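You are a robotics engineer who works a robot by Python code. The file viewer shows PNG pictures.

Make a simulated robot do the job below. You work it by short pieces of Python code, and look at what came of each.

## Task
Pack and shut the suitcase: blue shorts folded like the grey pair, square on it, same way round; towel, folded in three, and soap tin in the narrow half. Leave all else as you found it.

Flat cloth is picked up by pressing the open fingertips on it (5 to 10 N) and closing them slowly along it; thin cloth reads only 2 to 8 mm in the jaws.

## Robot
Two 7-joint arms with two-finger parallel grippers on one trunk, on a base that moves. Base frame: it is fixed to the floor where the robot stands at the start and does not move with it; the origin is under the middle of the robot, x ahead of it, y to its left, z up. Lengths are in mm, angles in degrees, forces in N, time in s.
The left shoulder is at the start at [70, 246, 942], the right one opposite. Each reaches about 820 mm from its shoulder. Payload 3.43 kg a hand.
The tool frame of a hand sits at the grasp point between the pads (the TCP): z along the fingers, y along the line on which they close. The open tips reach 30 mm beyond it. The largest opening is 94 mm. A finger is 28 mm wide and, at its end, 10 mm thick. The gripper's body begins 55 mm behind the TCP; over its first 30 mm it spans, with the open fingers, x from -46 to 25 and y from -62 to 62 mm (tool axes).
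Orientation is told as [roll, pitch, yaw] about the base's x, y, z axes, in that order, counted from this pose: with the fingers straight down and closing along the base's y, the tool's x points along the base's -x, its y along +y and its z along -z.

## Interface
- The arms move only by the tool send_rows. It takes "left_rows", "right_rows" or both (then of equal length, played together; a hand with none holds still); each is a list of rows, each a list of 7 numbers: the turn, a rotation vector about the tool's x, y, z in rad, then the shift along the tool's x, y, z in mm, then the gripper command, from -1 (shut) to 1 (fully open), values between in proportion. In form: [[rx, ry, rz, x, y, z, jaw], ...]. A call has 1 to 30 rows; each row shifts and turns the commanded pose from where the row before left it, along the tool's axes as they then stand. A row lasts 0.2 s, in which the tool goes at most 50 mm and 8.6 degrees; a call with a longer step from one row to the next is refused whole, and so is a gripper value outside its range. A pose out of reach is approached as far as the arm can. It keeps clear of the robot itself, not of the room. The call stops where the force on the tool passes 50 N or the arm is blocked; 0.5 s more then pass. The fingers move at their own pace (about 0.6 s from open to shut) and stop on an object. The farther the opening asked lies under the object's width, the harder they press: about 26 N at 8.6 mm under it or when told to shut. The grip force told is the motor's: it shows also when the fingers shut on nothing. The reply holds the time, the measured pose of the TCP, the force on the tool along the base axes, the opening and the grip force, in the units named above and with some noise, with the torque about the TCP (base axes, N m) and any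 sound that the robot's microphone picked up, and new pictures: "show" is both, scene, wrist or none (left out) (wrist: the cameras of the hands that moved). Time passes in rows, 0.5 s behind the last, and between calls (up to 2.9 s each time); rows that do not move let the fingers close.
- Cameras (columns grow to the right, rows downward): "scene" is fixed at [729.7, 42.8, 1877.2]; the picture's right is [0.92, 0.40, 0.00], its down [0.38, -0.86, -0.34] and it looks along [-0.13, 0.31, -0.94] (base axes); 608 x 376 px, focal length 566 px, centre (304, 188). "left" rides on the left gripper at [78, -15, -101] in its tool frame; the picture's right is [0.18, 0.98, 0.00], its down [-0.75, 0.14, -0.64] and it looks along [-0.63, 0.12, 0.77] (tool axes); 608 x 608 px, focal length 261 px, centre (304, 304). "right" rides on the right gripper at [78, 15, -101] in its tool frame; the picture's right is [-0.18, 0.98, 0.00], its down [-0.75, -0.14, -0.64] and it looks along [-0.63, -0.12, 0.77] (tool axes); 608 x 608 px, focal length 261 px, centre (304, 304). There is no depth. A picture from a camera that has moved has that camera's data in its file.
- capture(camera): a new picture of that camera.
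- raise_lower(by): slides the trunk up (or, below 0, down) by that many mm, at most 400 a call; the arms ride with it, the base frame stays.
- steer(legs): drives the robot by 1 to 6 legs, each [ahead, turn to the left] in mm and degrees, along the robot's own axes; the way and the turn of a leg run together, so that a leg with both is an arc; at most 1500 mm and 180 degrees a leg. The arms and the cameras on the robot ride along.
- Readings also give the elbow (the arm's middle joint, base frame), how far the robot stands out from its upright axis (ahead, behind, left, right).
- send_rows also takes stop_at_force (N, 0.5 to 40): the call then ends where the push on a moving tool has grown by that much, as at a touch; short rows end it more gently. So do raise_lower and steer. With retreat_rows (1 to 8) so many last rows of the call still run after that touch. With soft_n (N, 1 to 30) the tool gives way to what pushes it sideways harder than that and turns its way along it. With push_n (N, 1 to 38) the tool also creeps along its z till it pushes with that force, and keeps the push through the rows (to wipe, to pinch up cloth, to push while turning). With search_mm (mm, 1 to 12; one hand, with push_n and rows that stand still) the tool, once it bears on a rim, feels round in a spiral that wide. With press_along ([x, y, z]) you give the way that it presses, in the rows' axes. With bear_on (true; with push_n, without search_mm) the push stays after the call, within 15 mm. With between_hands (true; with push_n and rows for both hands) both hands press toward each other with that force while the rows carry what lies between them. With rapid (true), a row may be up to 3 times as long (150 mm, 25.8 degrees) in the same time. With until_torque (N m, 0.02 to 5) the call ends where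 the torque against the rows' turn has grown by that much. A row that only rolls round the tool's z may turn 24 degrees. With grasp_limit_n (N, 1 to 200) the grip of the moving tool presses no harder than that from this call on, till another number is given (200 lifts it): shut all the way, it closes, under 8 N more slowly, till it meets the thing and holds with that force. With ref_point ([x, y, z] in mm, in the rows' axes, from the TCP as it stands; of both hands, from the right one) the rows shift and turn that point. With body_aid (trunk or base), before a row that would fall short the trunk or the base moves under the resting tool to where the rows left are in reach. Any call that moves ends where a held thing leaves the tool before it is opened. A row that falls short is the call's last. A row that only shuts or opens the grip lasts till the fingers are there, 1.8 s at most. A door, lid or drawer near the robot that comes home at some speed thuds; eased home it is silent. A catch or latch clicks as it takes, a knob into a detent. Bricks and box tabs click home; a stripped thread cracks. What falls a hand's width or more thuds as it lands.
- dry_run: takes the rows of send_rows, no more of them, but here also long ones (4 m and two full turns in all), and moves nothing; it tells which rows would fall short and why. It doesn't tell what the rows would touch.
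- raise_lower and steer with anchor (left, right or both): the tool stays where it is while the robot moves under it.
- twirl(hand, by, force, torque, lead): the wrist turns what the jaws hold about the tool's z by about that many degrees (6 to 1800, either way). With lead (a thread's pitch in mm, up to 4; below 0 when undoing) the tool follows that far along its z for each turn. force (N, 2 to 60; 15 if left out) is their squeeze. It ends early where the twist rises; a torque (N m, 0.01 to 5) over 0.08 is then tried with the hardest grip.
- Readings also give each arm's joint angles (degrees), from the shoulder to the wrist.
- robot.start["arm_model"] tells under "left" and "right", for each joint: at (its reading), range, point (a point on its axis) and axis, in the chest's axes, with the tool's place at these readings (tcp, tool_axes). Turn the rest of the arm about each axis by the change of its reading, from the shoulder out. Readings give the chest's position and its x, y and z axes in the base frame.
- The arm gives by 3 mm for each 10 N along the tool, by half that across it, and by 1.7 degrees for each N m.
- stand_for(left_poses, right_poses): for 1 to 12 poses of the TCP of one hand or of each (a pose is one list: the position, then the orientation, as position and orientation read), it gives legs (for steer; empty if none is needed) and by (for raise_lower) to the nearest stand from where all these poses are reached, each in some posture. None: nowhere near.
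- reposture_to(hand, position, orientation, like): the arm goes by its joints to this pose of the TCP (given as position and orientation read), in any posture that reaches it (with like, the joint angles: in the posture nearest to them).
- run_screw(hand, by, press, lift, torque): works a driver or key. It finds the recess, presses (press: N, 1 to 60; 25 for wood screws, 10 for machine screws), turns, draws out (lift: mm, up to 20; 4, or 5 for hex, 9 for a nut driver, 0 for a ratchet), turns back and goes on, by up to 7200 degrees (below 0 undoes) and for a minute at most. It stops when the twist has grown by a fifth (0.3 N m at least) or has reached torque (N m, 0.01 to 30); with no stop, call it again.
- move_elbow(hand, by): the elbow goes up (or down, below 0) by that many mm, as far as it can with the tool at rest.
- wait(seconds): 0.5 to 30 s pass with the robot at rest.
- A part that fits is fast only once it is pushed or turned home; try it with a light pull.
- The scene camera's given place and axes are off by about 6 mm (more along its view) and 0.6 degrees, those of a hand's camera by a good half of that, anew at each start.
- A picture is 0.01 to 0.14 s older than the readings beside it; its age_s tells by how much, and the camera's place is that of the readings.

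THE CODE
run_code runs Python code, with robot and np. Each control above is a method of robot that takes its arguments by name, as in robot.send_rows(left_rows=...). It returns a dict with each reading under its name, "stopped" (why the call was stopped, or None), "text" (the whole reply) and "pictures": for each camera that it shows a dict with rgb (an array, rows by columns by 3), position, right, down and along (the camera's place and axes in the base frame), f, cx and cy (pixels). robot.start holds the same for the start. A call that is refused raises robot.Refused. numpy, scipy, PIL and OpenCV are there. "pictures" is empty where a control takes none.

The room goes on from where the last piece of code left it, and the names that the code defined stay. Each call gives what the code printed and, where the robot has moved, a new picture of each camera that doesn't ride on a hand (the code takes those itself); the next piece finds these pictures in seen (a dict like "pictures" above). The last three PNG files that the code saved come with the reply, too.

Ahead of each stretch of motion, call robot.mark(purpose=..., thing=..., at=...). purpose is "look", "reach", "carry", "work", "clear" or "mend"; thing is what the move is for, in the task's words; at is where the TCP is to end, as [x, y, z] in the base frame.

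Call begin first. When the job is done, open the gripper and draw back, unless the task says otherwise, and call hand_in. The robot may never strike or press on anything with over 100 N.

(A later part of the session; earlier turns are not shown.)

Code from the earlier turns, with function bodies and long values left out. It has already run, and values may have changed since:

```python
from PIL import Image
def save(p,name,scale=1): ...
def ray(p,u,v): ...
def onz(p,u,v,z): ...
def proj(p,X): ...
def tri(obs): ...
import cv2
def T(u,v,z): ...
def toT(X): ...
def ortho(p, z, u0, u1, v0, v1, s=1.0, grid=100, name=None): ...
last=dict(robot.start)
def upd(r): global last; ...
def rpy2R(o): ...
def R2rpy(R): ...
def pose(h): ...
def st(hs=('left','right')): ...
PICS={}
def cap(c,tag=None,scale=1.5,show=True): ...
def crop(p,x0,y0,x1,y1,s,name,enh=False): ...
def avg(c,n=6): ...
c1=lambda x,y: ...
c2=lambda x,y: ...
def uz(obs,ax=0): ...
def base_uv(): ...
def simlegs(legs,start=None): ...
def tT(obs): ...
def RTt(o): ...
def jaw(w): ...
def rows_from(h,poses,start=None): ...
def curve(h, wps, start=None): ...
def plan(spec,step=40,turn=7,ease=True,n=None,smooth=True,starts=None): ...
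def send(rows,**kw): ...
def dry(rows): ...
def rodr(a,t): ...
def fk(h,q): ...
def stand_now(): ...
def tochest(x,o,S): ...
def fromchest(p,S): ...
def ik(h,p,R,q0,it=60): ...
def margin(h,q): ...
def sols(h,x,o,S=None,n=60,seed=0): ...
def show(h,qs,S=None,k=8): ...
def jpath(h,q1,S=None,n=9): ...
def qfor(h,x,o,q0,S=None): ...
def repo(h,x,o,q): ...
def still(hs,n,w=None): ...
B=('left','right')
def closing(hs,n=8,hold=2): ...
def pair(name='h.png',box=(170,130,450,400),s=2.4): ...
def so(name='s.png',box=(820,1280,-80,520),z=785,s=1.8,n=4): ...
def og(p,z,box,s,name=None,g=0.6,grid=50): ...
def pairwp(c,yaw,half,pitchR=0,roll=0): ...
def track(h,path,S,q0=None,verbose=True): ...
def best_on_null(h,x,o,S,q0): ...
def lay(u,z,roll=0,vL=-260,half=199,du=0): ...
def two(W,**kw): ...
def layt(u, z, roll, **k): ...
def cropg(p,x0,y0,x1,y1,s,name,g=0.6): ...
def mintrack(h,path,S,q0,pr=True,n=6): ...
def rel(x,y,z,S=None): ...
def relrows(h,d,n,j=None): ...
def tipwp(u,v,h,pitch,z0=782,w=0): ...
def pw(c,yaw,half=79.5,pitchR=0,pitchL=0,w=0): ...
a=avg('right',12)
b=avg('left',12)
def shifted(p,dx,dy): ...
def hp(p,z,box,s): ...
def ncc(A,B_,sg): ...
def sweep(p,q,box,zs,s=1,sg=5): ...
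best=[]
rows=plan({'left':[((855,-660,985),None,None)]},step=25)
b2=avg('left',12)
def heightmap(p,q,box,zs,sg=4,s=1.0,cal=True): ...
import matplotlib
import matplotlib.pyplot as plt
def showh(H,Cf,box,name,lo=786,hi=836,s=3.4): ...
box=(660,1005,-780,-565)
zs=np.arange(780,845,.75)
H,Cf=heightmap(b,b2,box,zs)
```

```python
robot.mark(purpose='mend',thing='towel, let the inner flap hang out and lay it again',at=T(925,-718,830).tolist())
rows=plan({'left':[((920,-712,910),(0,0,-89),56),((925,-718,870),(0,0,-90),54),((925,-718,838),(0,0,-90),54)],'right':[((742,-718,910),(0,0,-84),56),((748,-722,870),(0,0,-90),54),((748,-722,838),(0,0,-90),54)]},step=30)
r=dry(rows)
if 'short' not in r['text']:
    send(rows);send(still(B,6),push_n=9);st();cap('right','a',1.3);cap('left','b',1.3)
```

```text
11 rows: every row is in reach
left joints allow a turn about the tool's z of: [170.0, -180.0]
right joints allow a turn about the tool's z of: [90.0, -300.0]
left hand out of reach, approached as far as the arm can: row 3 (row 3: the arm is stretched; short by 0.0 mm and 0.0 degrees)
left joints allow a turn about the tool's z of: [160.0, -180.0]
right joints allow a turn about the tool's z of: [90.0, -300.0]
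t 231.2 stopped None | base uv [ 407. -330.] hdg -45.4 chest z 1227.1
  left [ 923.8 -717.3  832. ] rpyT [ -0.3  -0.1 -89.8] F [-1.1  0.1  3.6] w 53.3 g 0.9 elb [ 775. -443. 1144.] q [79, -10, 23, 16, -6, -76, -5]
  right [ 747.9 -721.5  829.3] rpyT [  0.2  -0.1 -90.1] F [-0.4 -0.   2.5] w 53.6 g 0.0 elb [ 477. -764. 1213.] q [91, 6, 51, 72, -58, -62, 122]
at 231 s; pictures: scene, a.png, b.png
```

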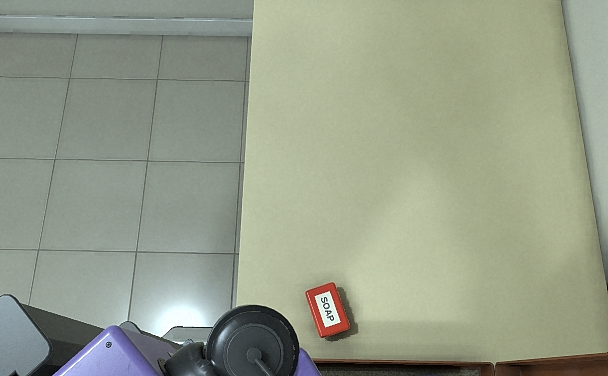

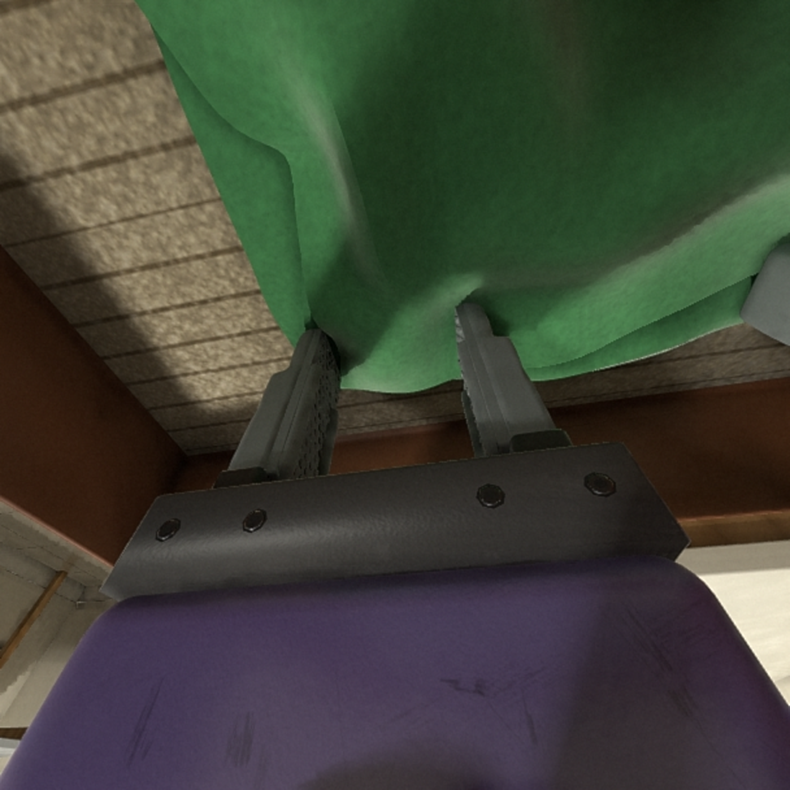

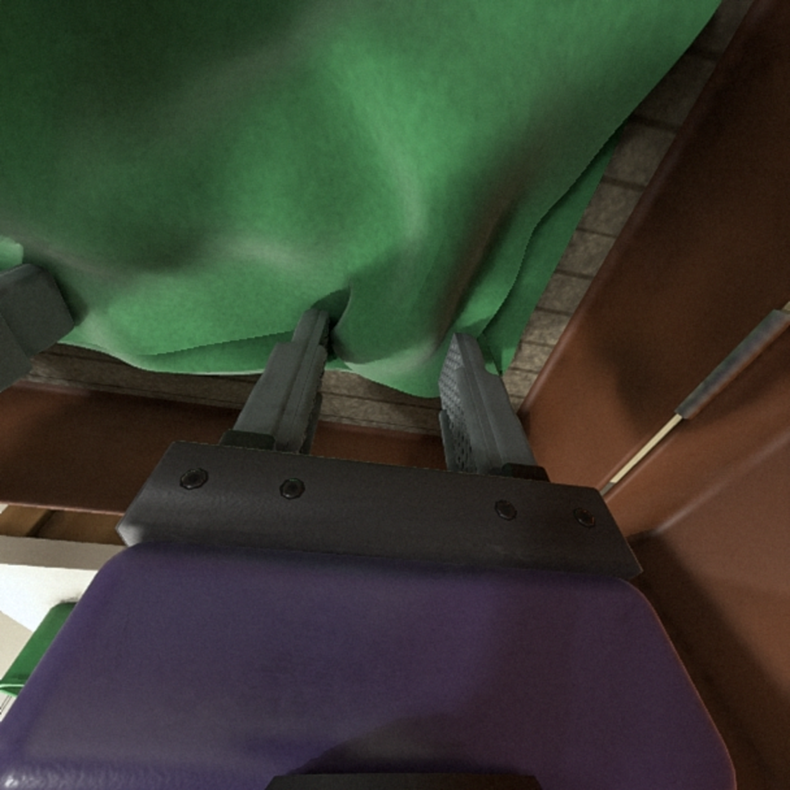

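```python
upd(robot.raise_lower(by=-80,anchor='both'));st()
send(still(B,5),push_n=9);st()
if min(last['left_contact_force'][2],last['right_contact_force'][2])>6:
    rows=closing(B,8,1)
    for h,sg in (('left',-1),('right',1)):
        for r in rows[h+'_rows'][:8]: r[4]=sg*13/8
    send(rows,push_n=9);st()
cap('right','a',1.3);cap('left','b',1.3);
```

```text
t 233.3 stopped None | base uv [ 407. -330.] hdg -45.4 chest z 1147.8
  left [ 924.  -718.   831.8] rpyT [ -0.2  -0.1 -89.8] F [-0.6  0.   2.7] w 53.3 g 0.5 elb [ 800. -440. 1163.] q [98, -7, 22, 41, -5, -71, -2]
  right [ 747.8 -721.8  829.9] rpyT [  0.3  -0.1 -90.1] F [-0.6  1.2  1.9] w 53.6 g 0.3 elb [ 460. -775. 1186.] q [101, 10, 53, 81, -52, -68, 125]
left joints allow a turn about the tool's z of: [180.0, -190.0]
right joints allow a turn about the tool's z of: [80.0, -310.0]
t 234.4 stopped None | base uv [ 407. -330.] hdg -45.4 chest z 1147.9
  left [ 923.6 -718.1  829.2] rpyT [ -0.2  -0.2 -89.8] F [-0.9  0.3  5.9] w 53.6 g 0.5 elb [ 800. -441. 1160.] q [98, -7, 22, 40, -5, -71, -2]
  right [ 747.7 -721.4  827.4] rpyT [  0.4  -0.1 -90.2] F [-0.1 -0.5  6.6] w 53.6 g 0.4 elb [ 461. -775. 1185.] q [101, 10, 53, 81, -53, -68, 125]
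at 235 s; pictures: scene, a.png, b.png
```

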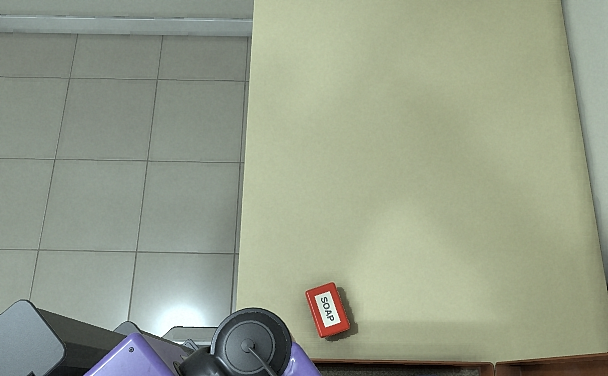

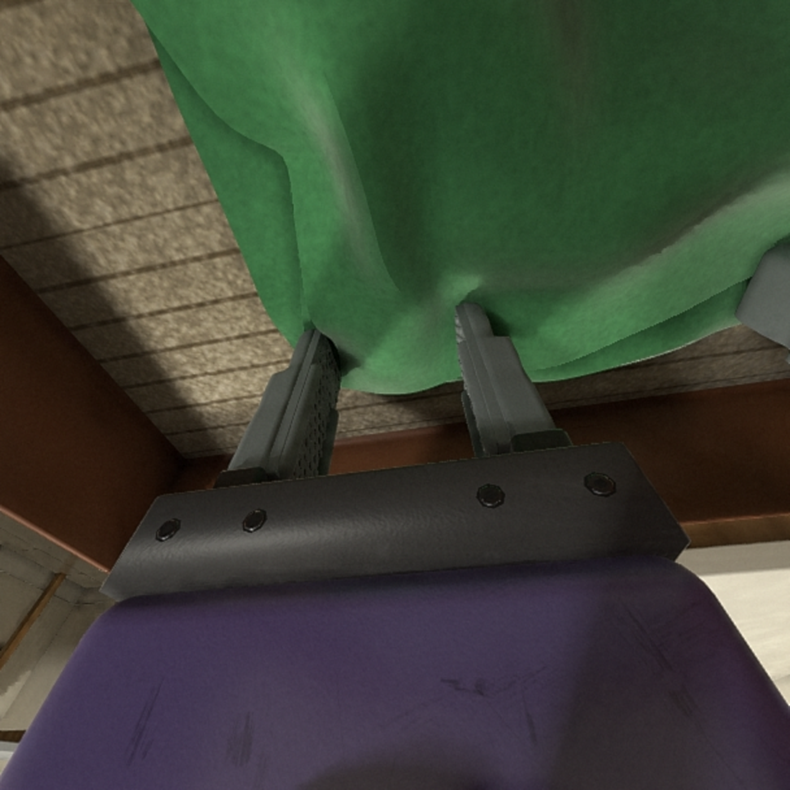

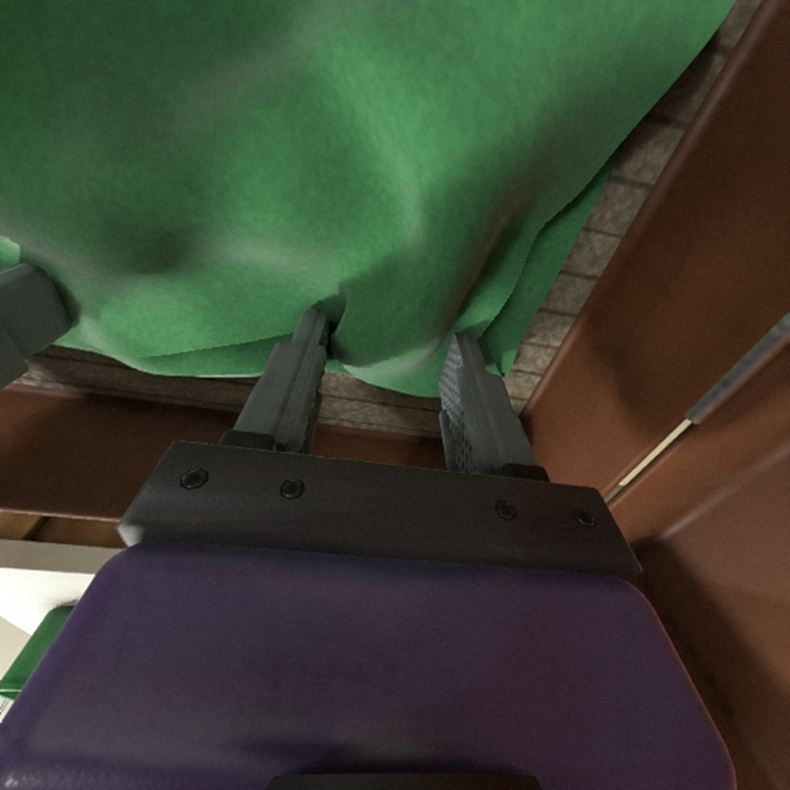

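```python
rows=closing(B,8,1)
for h,sg in (('left',-1),('right',1)):
    for r in rows[h+'_rows'][:8]: r[4]=sg*13/8
    rows[h+'_rows']=still([h],4)[h+'_rows']+rows[h+'_rows']
send(rows,push_n=9);st()
cap('right','a',1.3);cap('left','b',1.3);
```

```text
left joints allow a turn about the tool's z of: [180.0, -190.0]
right joints allow a turn about the tool's z of: [80.0, -310.0]
t 237.7 stopped None | base uv [ 407. -330.] hdg -45.4 chest z 1147.8
  left [ 912.2 -718.1  828. ] rpyT [  0.3   0.1 -90. ] F [1.8 1.1 7.7] w 10.8 g 26.1 elb [ 797. -443. 1167.] q [99, -8, 22, 43, -5, -69, -1]
  right [ 759.8 -721.1  827.6] rpyT [  0.1  -0.3 -89.8] F [-2.8 -0.2  8.4] w 13.3 g 26.0 elb [ 471. -767. 1180.] q [100, 8, 53, 77, -51, -70, 124]
at 238 s; pictures: scene, a.png, b.png
```

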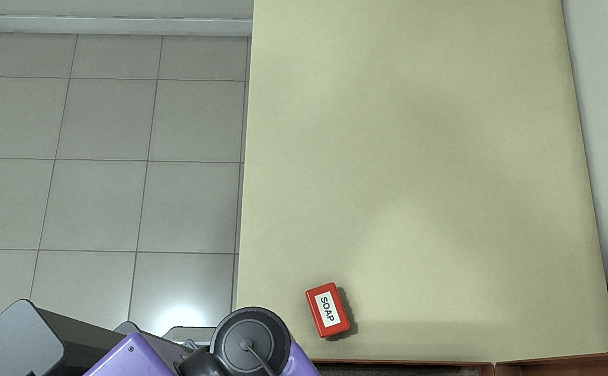

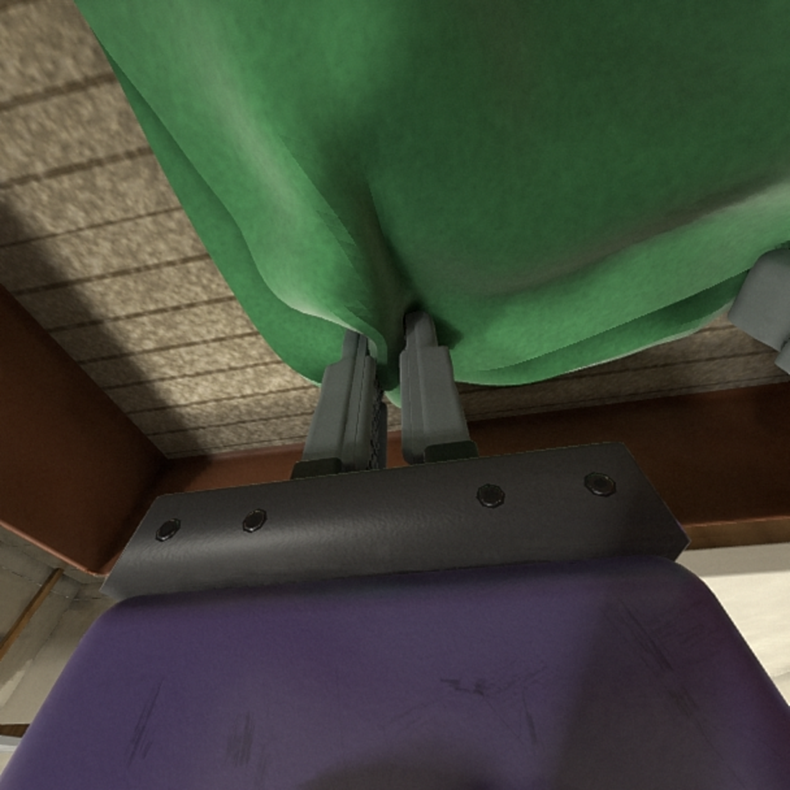

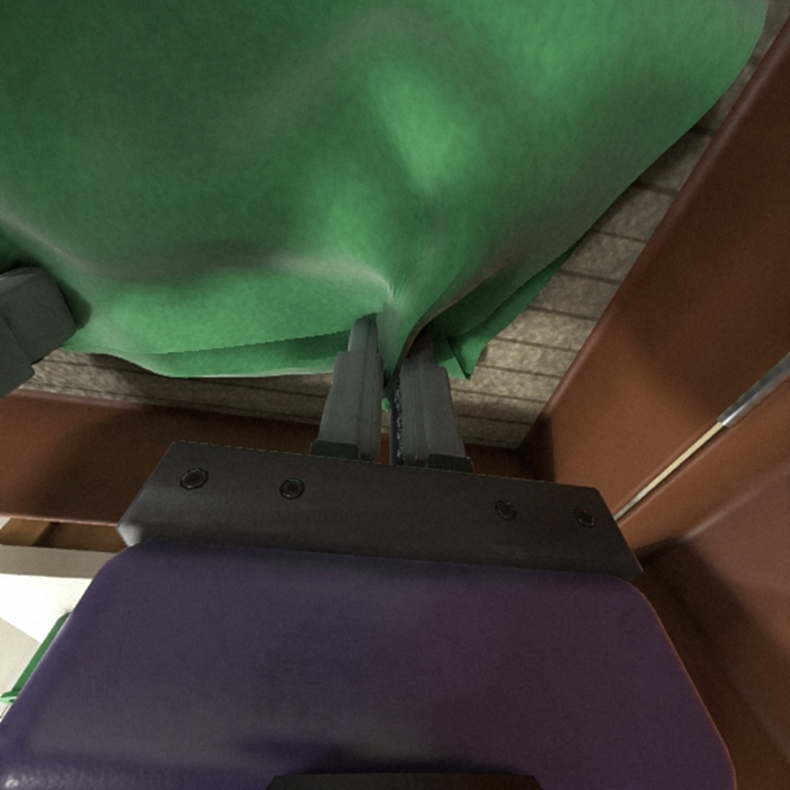

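```python
def hw(v,z,pitch=0,uL=913,uR=759,w=0,dv=3): return ((uL,v+dv/2,z),(0,pitch,-90),w),((uR,v-dv/2,z),(0,pitch,-90),w)
rows=two([hw(-716,850),hw(-695,900)],step=16);r=dry(rows);send(rows);st();cap('right','a',1.2);cap('left','b',1.2);
```

```text
6 rows: every row is in reach
left joints allow a turn about the tool's z of: [200.0, -170.0]
right joints allow a turn about the tool's z of: [80.0, -320.0]
t 239.5 stopped None | base uv [ 407. -330.] hdg -45.4 chest z 1147.0
  left [ 912.4 -694.2  894. ] rpyT [ -0.3   0.1 -89.9] F [-0.3  0.1 -0.5] w 9.9 g 25.2 elb [ 805. -418. 1241.] q [114, -3, 23, 61, -4, -68, -1]
  right [ 760.  -697.7  894.7] rpyT [  0.    0.3 -90.3] F [ 0.3  0.3 -1.1] w 11.2 g 21.2 elb [ 462. -765. 1225.] q [109, 9, 56, 84, -44, -74, 129]
at 240 s; pictures: scene, a.png, b.png
```

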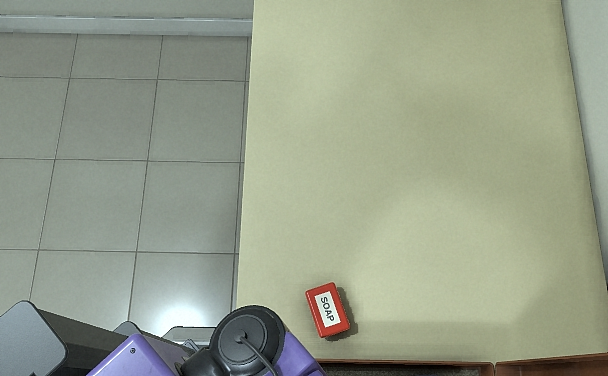

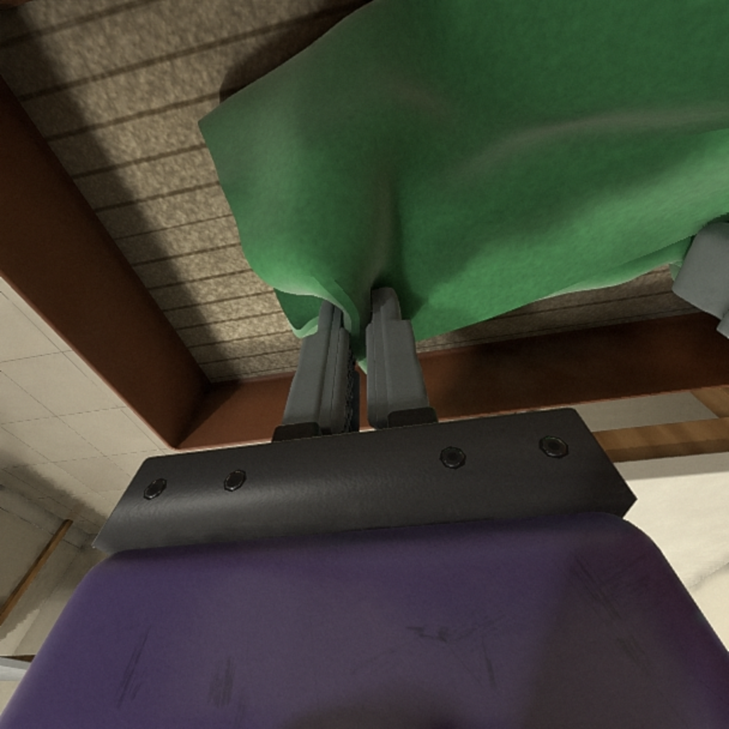

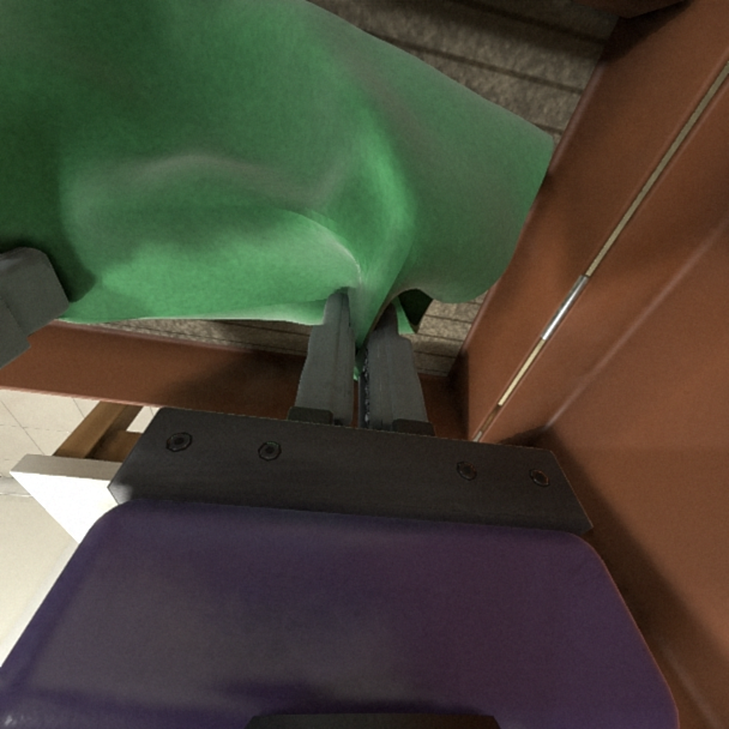

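```python
rows=two([hw(-665,960,-18),hw(-650,1020,-45)],step=18,turn=6);r=dry(rows)
if 'short' not in r['text']:
    send(rows);st();cap('right','a',1.3);cap('left','b',1.3)
```

```text
10 rows: every row is in reach
left joints allow a turn about the tool's z of: [190.0, -270.0]
right joints allow a turn about the tool's z of: [0.0, -360.0]
t 242.5 stopped None | base uv [ 407. -330.] hdg -45.4 chest z 1147.1
  left [ 913.7 -647.9 1020.5] rpyT [ -0.1 -45.  -90.1] F [-2.3  1.5  0.7] w 9.6 g 25.0 elb [ 857. -231. 1328.] q [142, 32, 26, 107, -23, -14, -26]
  right [ 759.5 -651.8 1020.5] rpyT [  0.2 -45.  -89.9] F [ 3.6 -3.1 -1.5] w 8.7 g 24.8 elb [ 493. -624. 1331.] q [136, -16, 53, 91, -44, -96, 161]
at 243 s; pictures: scene, a.png, b.png
```

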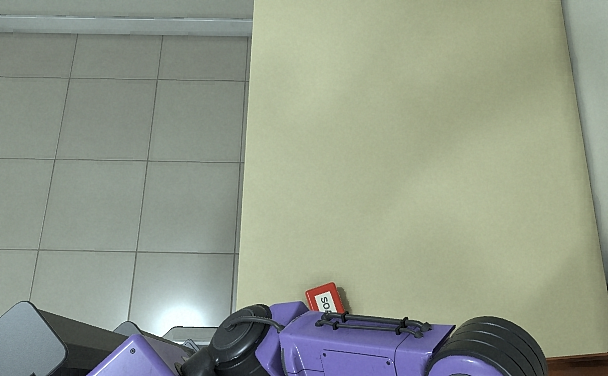

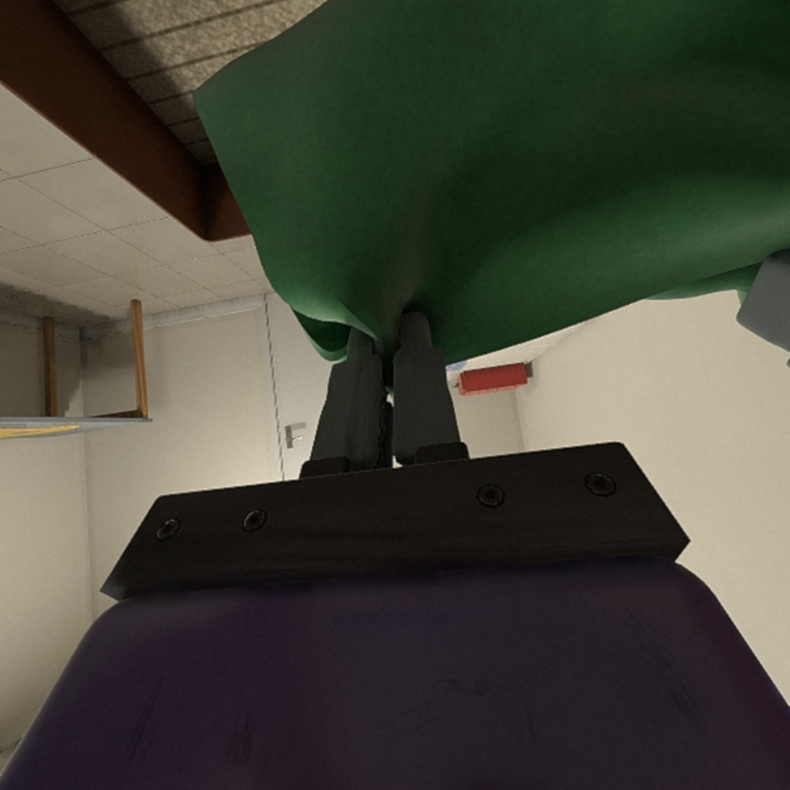

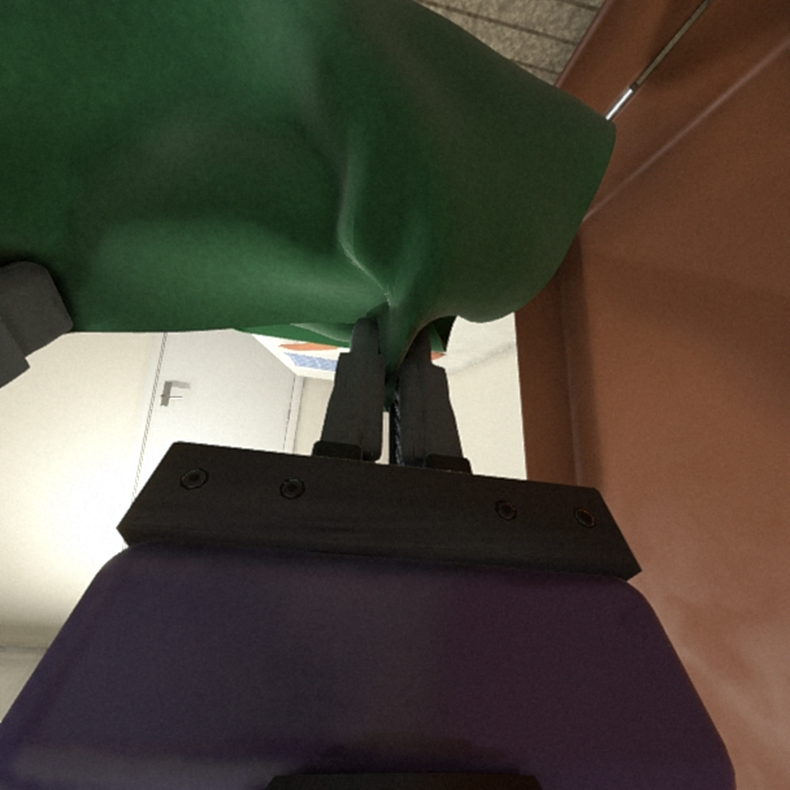

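```python
send({h+'_rows':relrows(h,(0,12,30),1)+relrows(h,(0,-24,-36),1)+relrows(h,(0,24,36),1)+relrows(h,(0,-12,-30),1)+still([h],4)[h+'_rows'] for h in B});st()
a=cap('right','a',1.3);b=cap('left','b',1.3)
for p,h,(x,y) in ((a,'right',(195,92)),(b,'left',(613,122))):
    o,d=ray(p,x/1.3,y/1.3);P_,R_=pose(h);tip=P_+30*R_[:,2];print(h,'cam',toT(o).round(),'tip',toT(tip).round())
    for t in (150,175,200,225,250): X=o+d*t;print('   ',toT(X).round(),np.linalg.norm(X-tip).round())
```

```text
left joints allow a turn about the tool's z of: [190.0, -270.0]
right joints allow a turn about the tool's z of: [0.0, -360.0]
t 244.5 stopped None | base uv [ 407. -330.] hdg -45.4 chest z 1147.6
  left [ 913.9 -648.7 1019.5] rpyT [ -0.4 -45.  -89.9] F [-2.5  1.3  0.8] w 9.6 g 24.4 elb [ 857. -231. 1328.] q [141, 32, 26, 107, -23, -14, -26]
  right [ 759.7 -652.2 1020.1] rpyT [  0.1 -44.9 -89.8] F [ 4.1 -3.8 -1.5] w 8.7 g 25.2 elb [ 493. -632. 1328.] q [135, -14, 54, 91, -46, -98, 162]
right cam [ 774. -525. 1036.] tip [ 760. -673.  999.]
    [ 716. -611.  928.] 104.0
    [ 706. -625.  910.] 115.0
    [ 696. -639.  892.] 129.0
    [ 687. -654.  874.] 146.0
    [ 677. -668.  856.] 166.0
left cam [ 900. -523. 1037.] tip [ 914. -670.  998.]
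    [ 966. -611.  935.] 101.0
    [ 977. -625.  918.] 111.0
    [ 988. -640.  901.] 126.0
    [ 999. -655.  884.] 143.0
    [1010. -669.  867.] 163.0
at 245 s; pictures: scene, a.png, b.png
```

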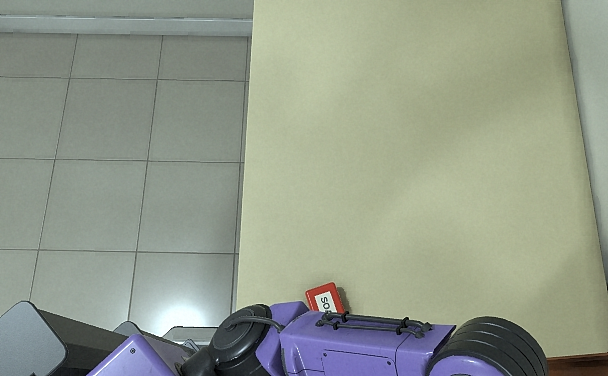

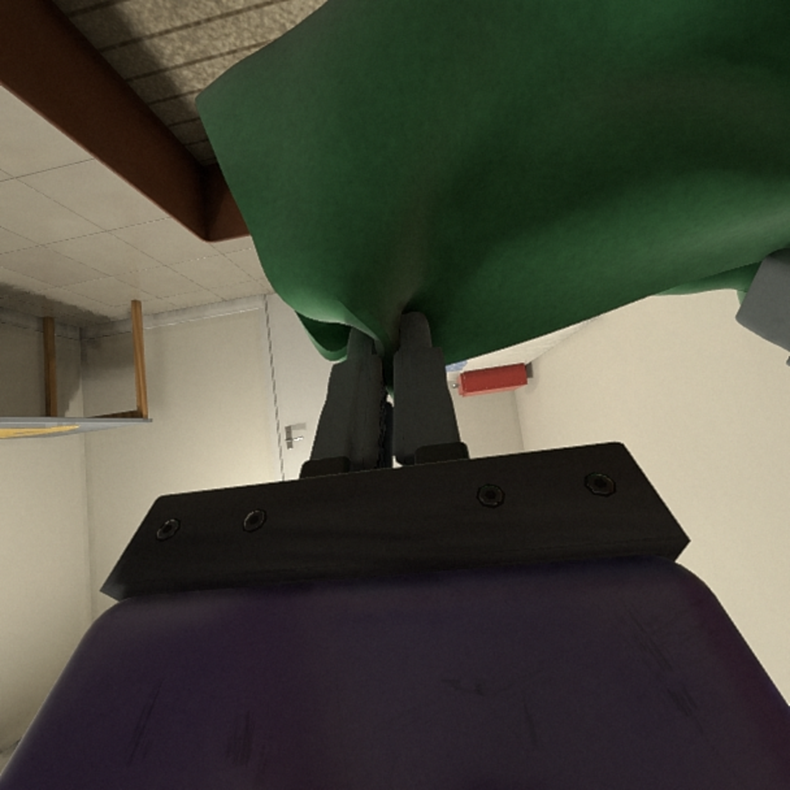

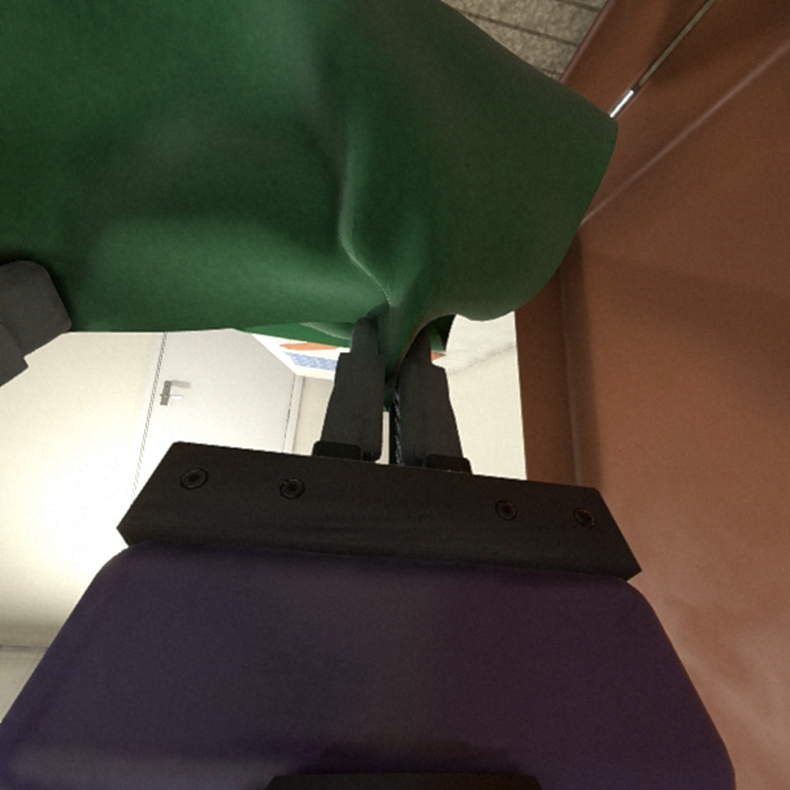

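```python
def ht(v,z,pitch,**k):
    a=np.radians(-pitch);return hw(v+30*np.sin(a),z+30*np.cos(a),pitch,**k)
W=[ht(-642,955,-45),ht(-620,905,-42),ht(-655,872,-30),ht(-692,840,-15),ht(-724,810,0)]
rows=two(W,step=14,turn=4);r=dry(rows)
if 'short' not in r['text']:
    send(rows);st();cap('right','a',1.3);cap('left','b',1.3)
```

```text
20 rows: right hand would fall short: row 7, 8 (row 7: the arm would meet the robot's body; short by 15.0 mm and 1.0 degrees; another posture of the arm reaches the last pose; with body_aid the robot looks for a place from which the rows are in reach)
at 246 s; pictures: scene
```

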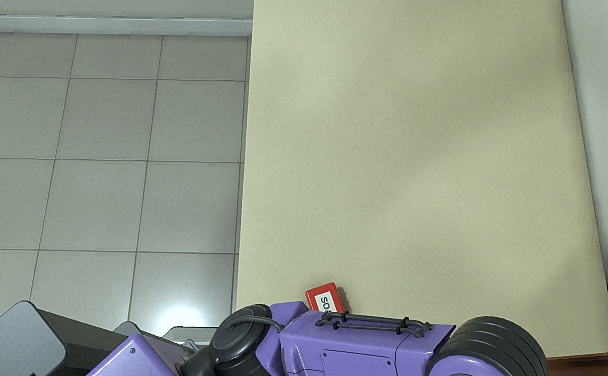

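```python
for pa,pb in ((-37,-30),(-33,-24)):
    W=[ht(-650,955,pa),ht(-630,903,pb),ht(-660,871,pb*.7),ht(-694,839,pb*.35),ht(-724,810,0)]
    rows=two(W,step=14,turn=4);r=dry(rows)
    if 'short' not in r['text']:
        send(rows);st();cap('right','a',1.3);cap('left','b',1.3);break
```

```text
19 rows: every row is in reach
left joints allow a turn about the tool's z of: [190.0, -180.0]
right joints allow a turn about the tool's z of: [80.0, -310.0]
t 250.6 stopped None | base uv [ 407. -330.] hdg -45.4 chest z 1147.0
  left [ 913.1 -722.2  841. ] rpyT [  0.2  -0.1 -90. ] F [-2.6  0.   0.2] w 9.6 g 24.7 elb [ 794. -443. 1176.] q [101, -8, 21, 44, -3, -70, -1]
  right [ 758.6 -724.2  841. ] rpyT [  0.2  -0.4 -90.3] F [ 2.6  1.2 -0.1] w 8.7 g 24.4 elb [ 463. -773. 1186.] q [101, 10, 55, 79, -51, -71, 125]
at 251 s; pictures: scene, a.png, b.png
```

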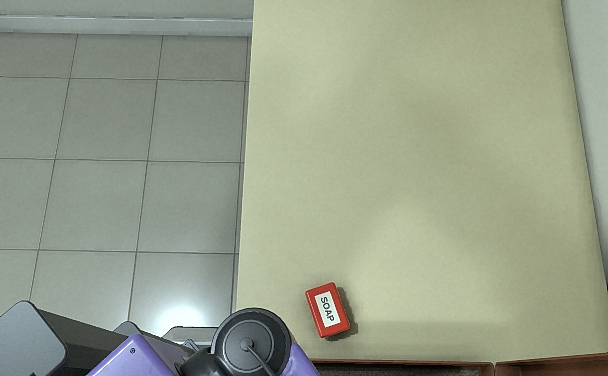

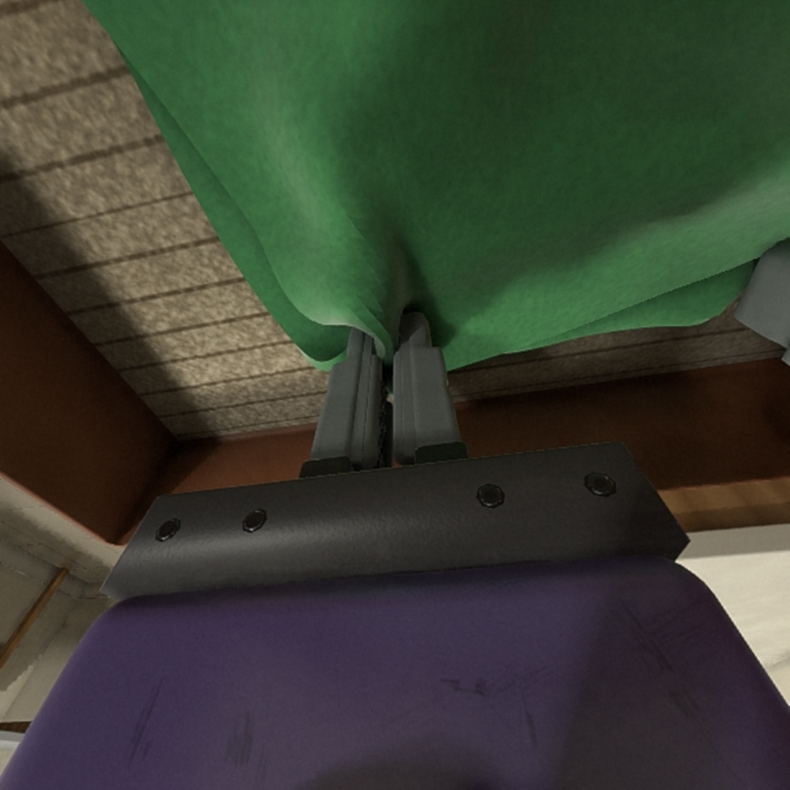

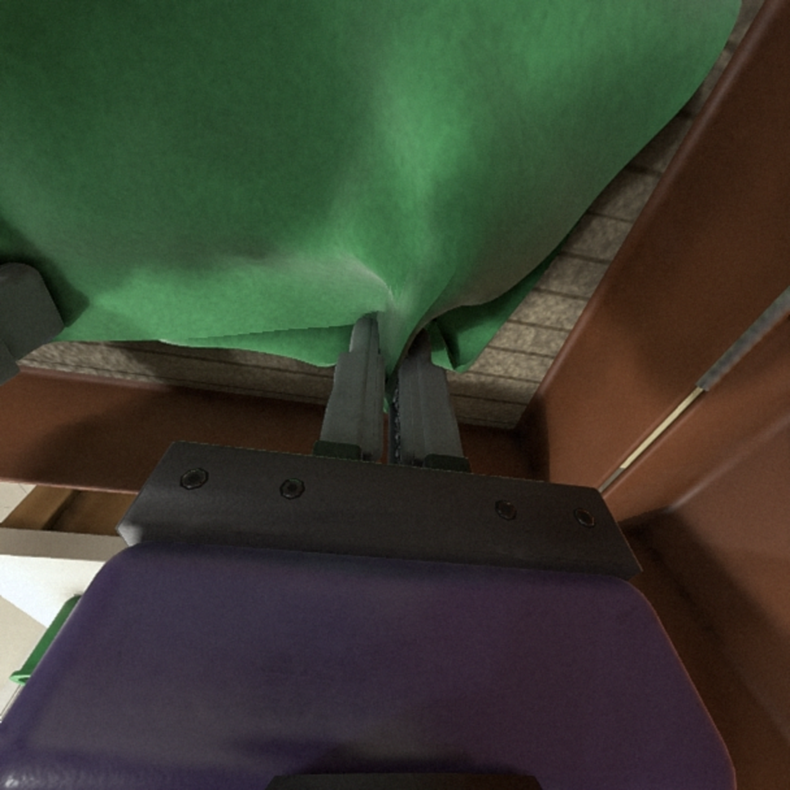

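```python
robot.mark(purpose='clear',thing='folded towel',at=T(880,-665,985).tolist())
rows=plan({'left':[((930,-722,838),None,60)],'right':[((740,-724,838),None,60)]},n=4,ease=False);send(rows)
rows=plan({'left':[((928,-720,885),None,70),((880,-665,985),(0,0,-85),94)],'right':[((740,-724,885),None,70),((680,-690,985),(0,0,-45),94)]},step=35)
r=dry(rows)
if 'short' not in r['text']:
    n=len(rows['left_rows'])
    send(rows);st()
    a=avg('right',10);b=avg('left',10);PICS['r13']=a;PICS['l13']=b
    og(b,805,box,3.4,'o1.png',g=.8);cropg(a,230,60,480,330,4,'c1.png',.9)
```

```text
left joints allow a turn about the tool's z of: [180.0, -190.0]
right joints allow a turn about the tool's z of: [90.0, -310.0]
9 rows: every row is in reach
left joints allow a turn about the tool's z of: [250.0, -100.0]
right joints allow a turn about the tool's z of: [130.0, -310.0]
t 254.3 stopped None | base uv [ 407. -330.] hdg -45.3 chest z 1147.7
  left [ 880.  -664.6  985.1] rpyT [  0.2  -0.3 -85.1] F [ 0.1 -0.1  0.1] w 92.1 g 0.1 elb [ 784. -378. 1324.] q [133, 0, 24, 78, -2, -69, 7]
  right [ 680.6 -691.2  985.4] rpyT [ -0.2   0.1 -44.8] F [ 0.6 -0.5 -0.3] w 91.8 g 0.0 elb [ 375. -804. 1254.] q [116, 28, 67, 106, -44, -89, 96]
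at 254 s; pictures: scene, o1.png, c1.png
```

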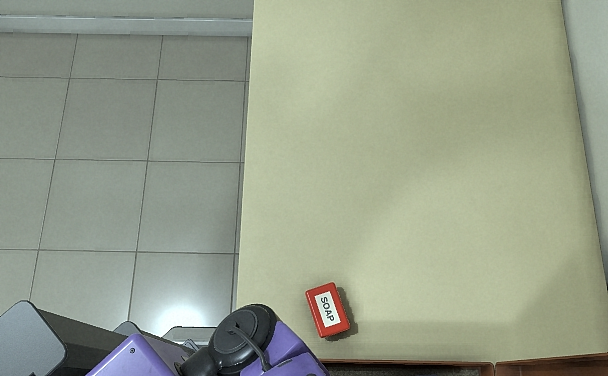

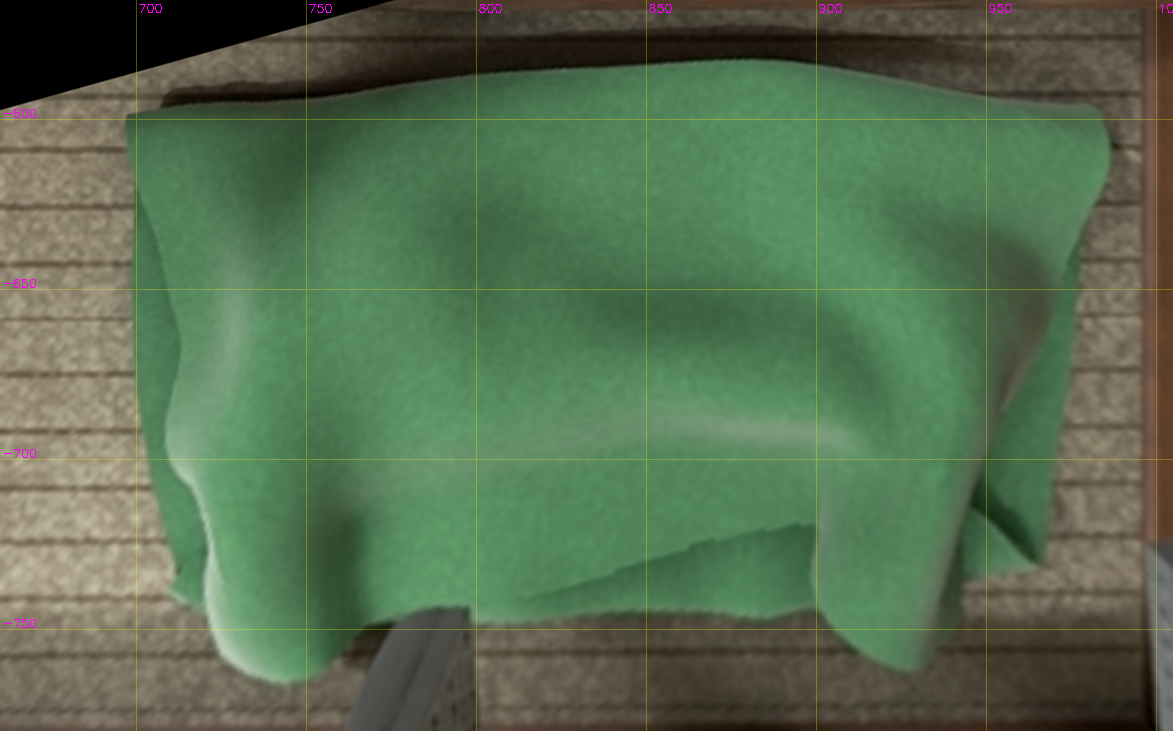

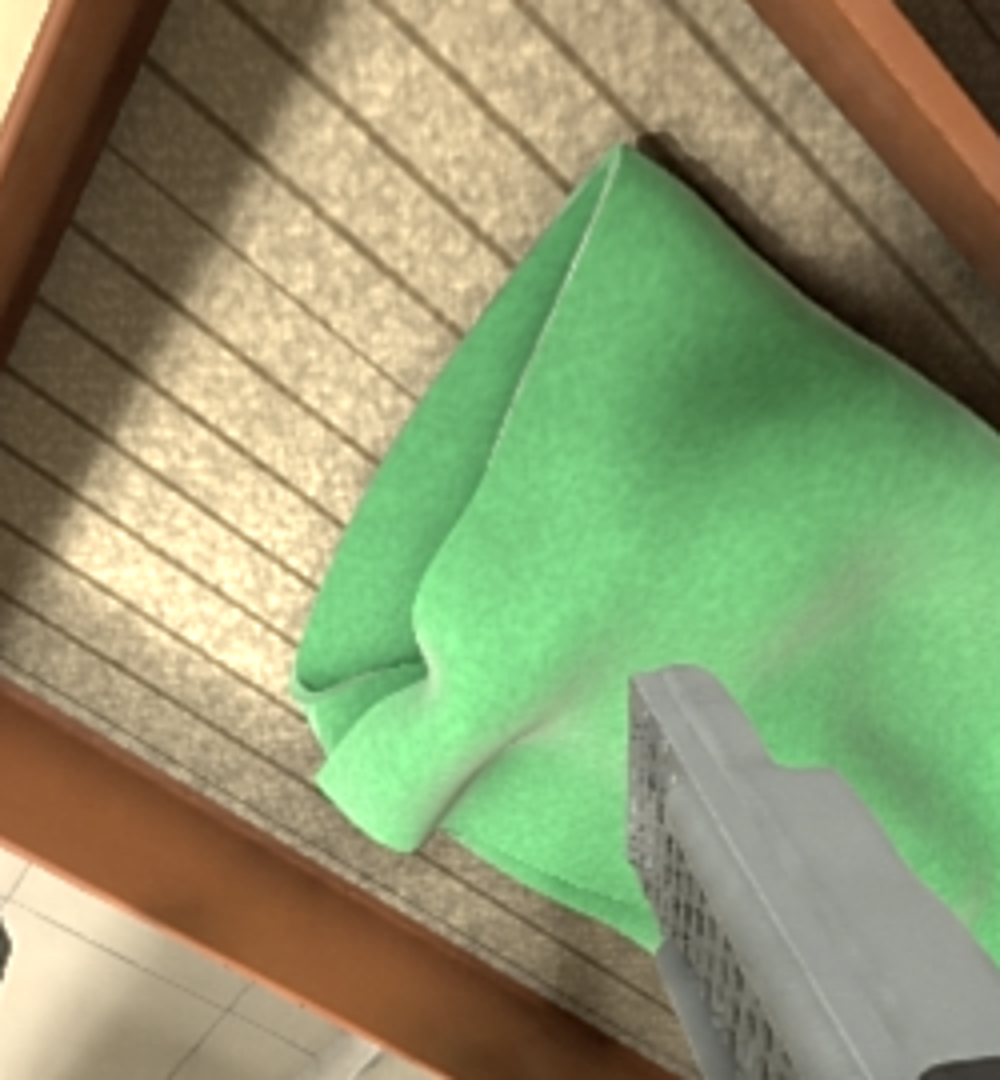

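```python
st(B)
print(stand_now())
a=avg('left',10); b=avg('right',10)
PICS['l13b']=a; PICS['r13b']=b
from PIL import Image
Image.fromarray(np.clip(a['rgb'],0,255).astype(np.uint8)).resize((1216,1216),Image.LANCZOS).save('l.png')
Image.fromarray(np.clip(b['rgb'],0,255).astype(np.uint8)).resize((1216,1216),Image.LANCZOS).save('r.png')
import inspect
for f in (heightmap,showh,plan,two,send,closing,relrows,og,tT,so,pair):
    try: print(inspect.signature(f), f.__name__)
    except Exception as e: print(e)
```

```text
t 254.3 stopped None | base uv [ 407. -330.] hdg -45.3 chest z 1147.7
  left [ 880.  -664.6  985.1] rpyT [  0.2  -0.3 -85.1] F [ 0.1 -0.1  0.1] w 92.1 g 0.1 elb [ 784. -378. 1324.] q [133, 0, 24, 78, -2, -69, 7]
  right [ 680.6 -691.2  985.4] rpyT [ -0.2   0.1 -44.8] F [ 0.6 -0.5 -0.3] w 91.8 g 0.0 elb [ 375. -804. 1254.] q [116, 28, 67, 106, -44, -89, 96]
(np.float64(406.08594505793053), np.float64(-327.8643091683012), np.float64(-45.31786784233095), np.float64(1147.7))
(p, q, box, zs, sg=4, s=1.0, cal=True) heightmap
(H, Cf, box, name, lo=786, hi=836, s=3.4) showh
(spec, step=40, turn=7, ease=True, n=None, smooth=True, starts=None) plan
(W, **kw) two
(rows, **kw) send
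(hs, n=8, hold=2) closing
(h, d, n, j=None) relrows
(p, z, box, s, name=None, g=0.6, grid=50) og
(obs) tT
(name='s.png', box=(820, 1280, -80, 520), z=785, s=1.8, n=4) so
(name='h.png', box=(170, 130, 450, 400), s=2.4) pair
at 254 s; pictures: l.png, r.png
```

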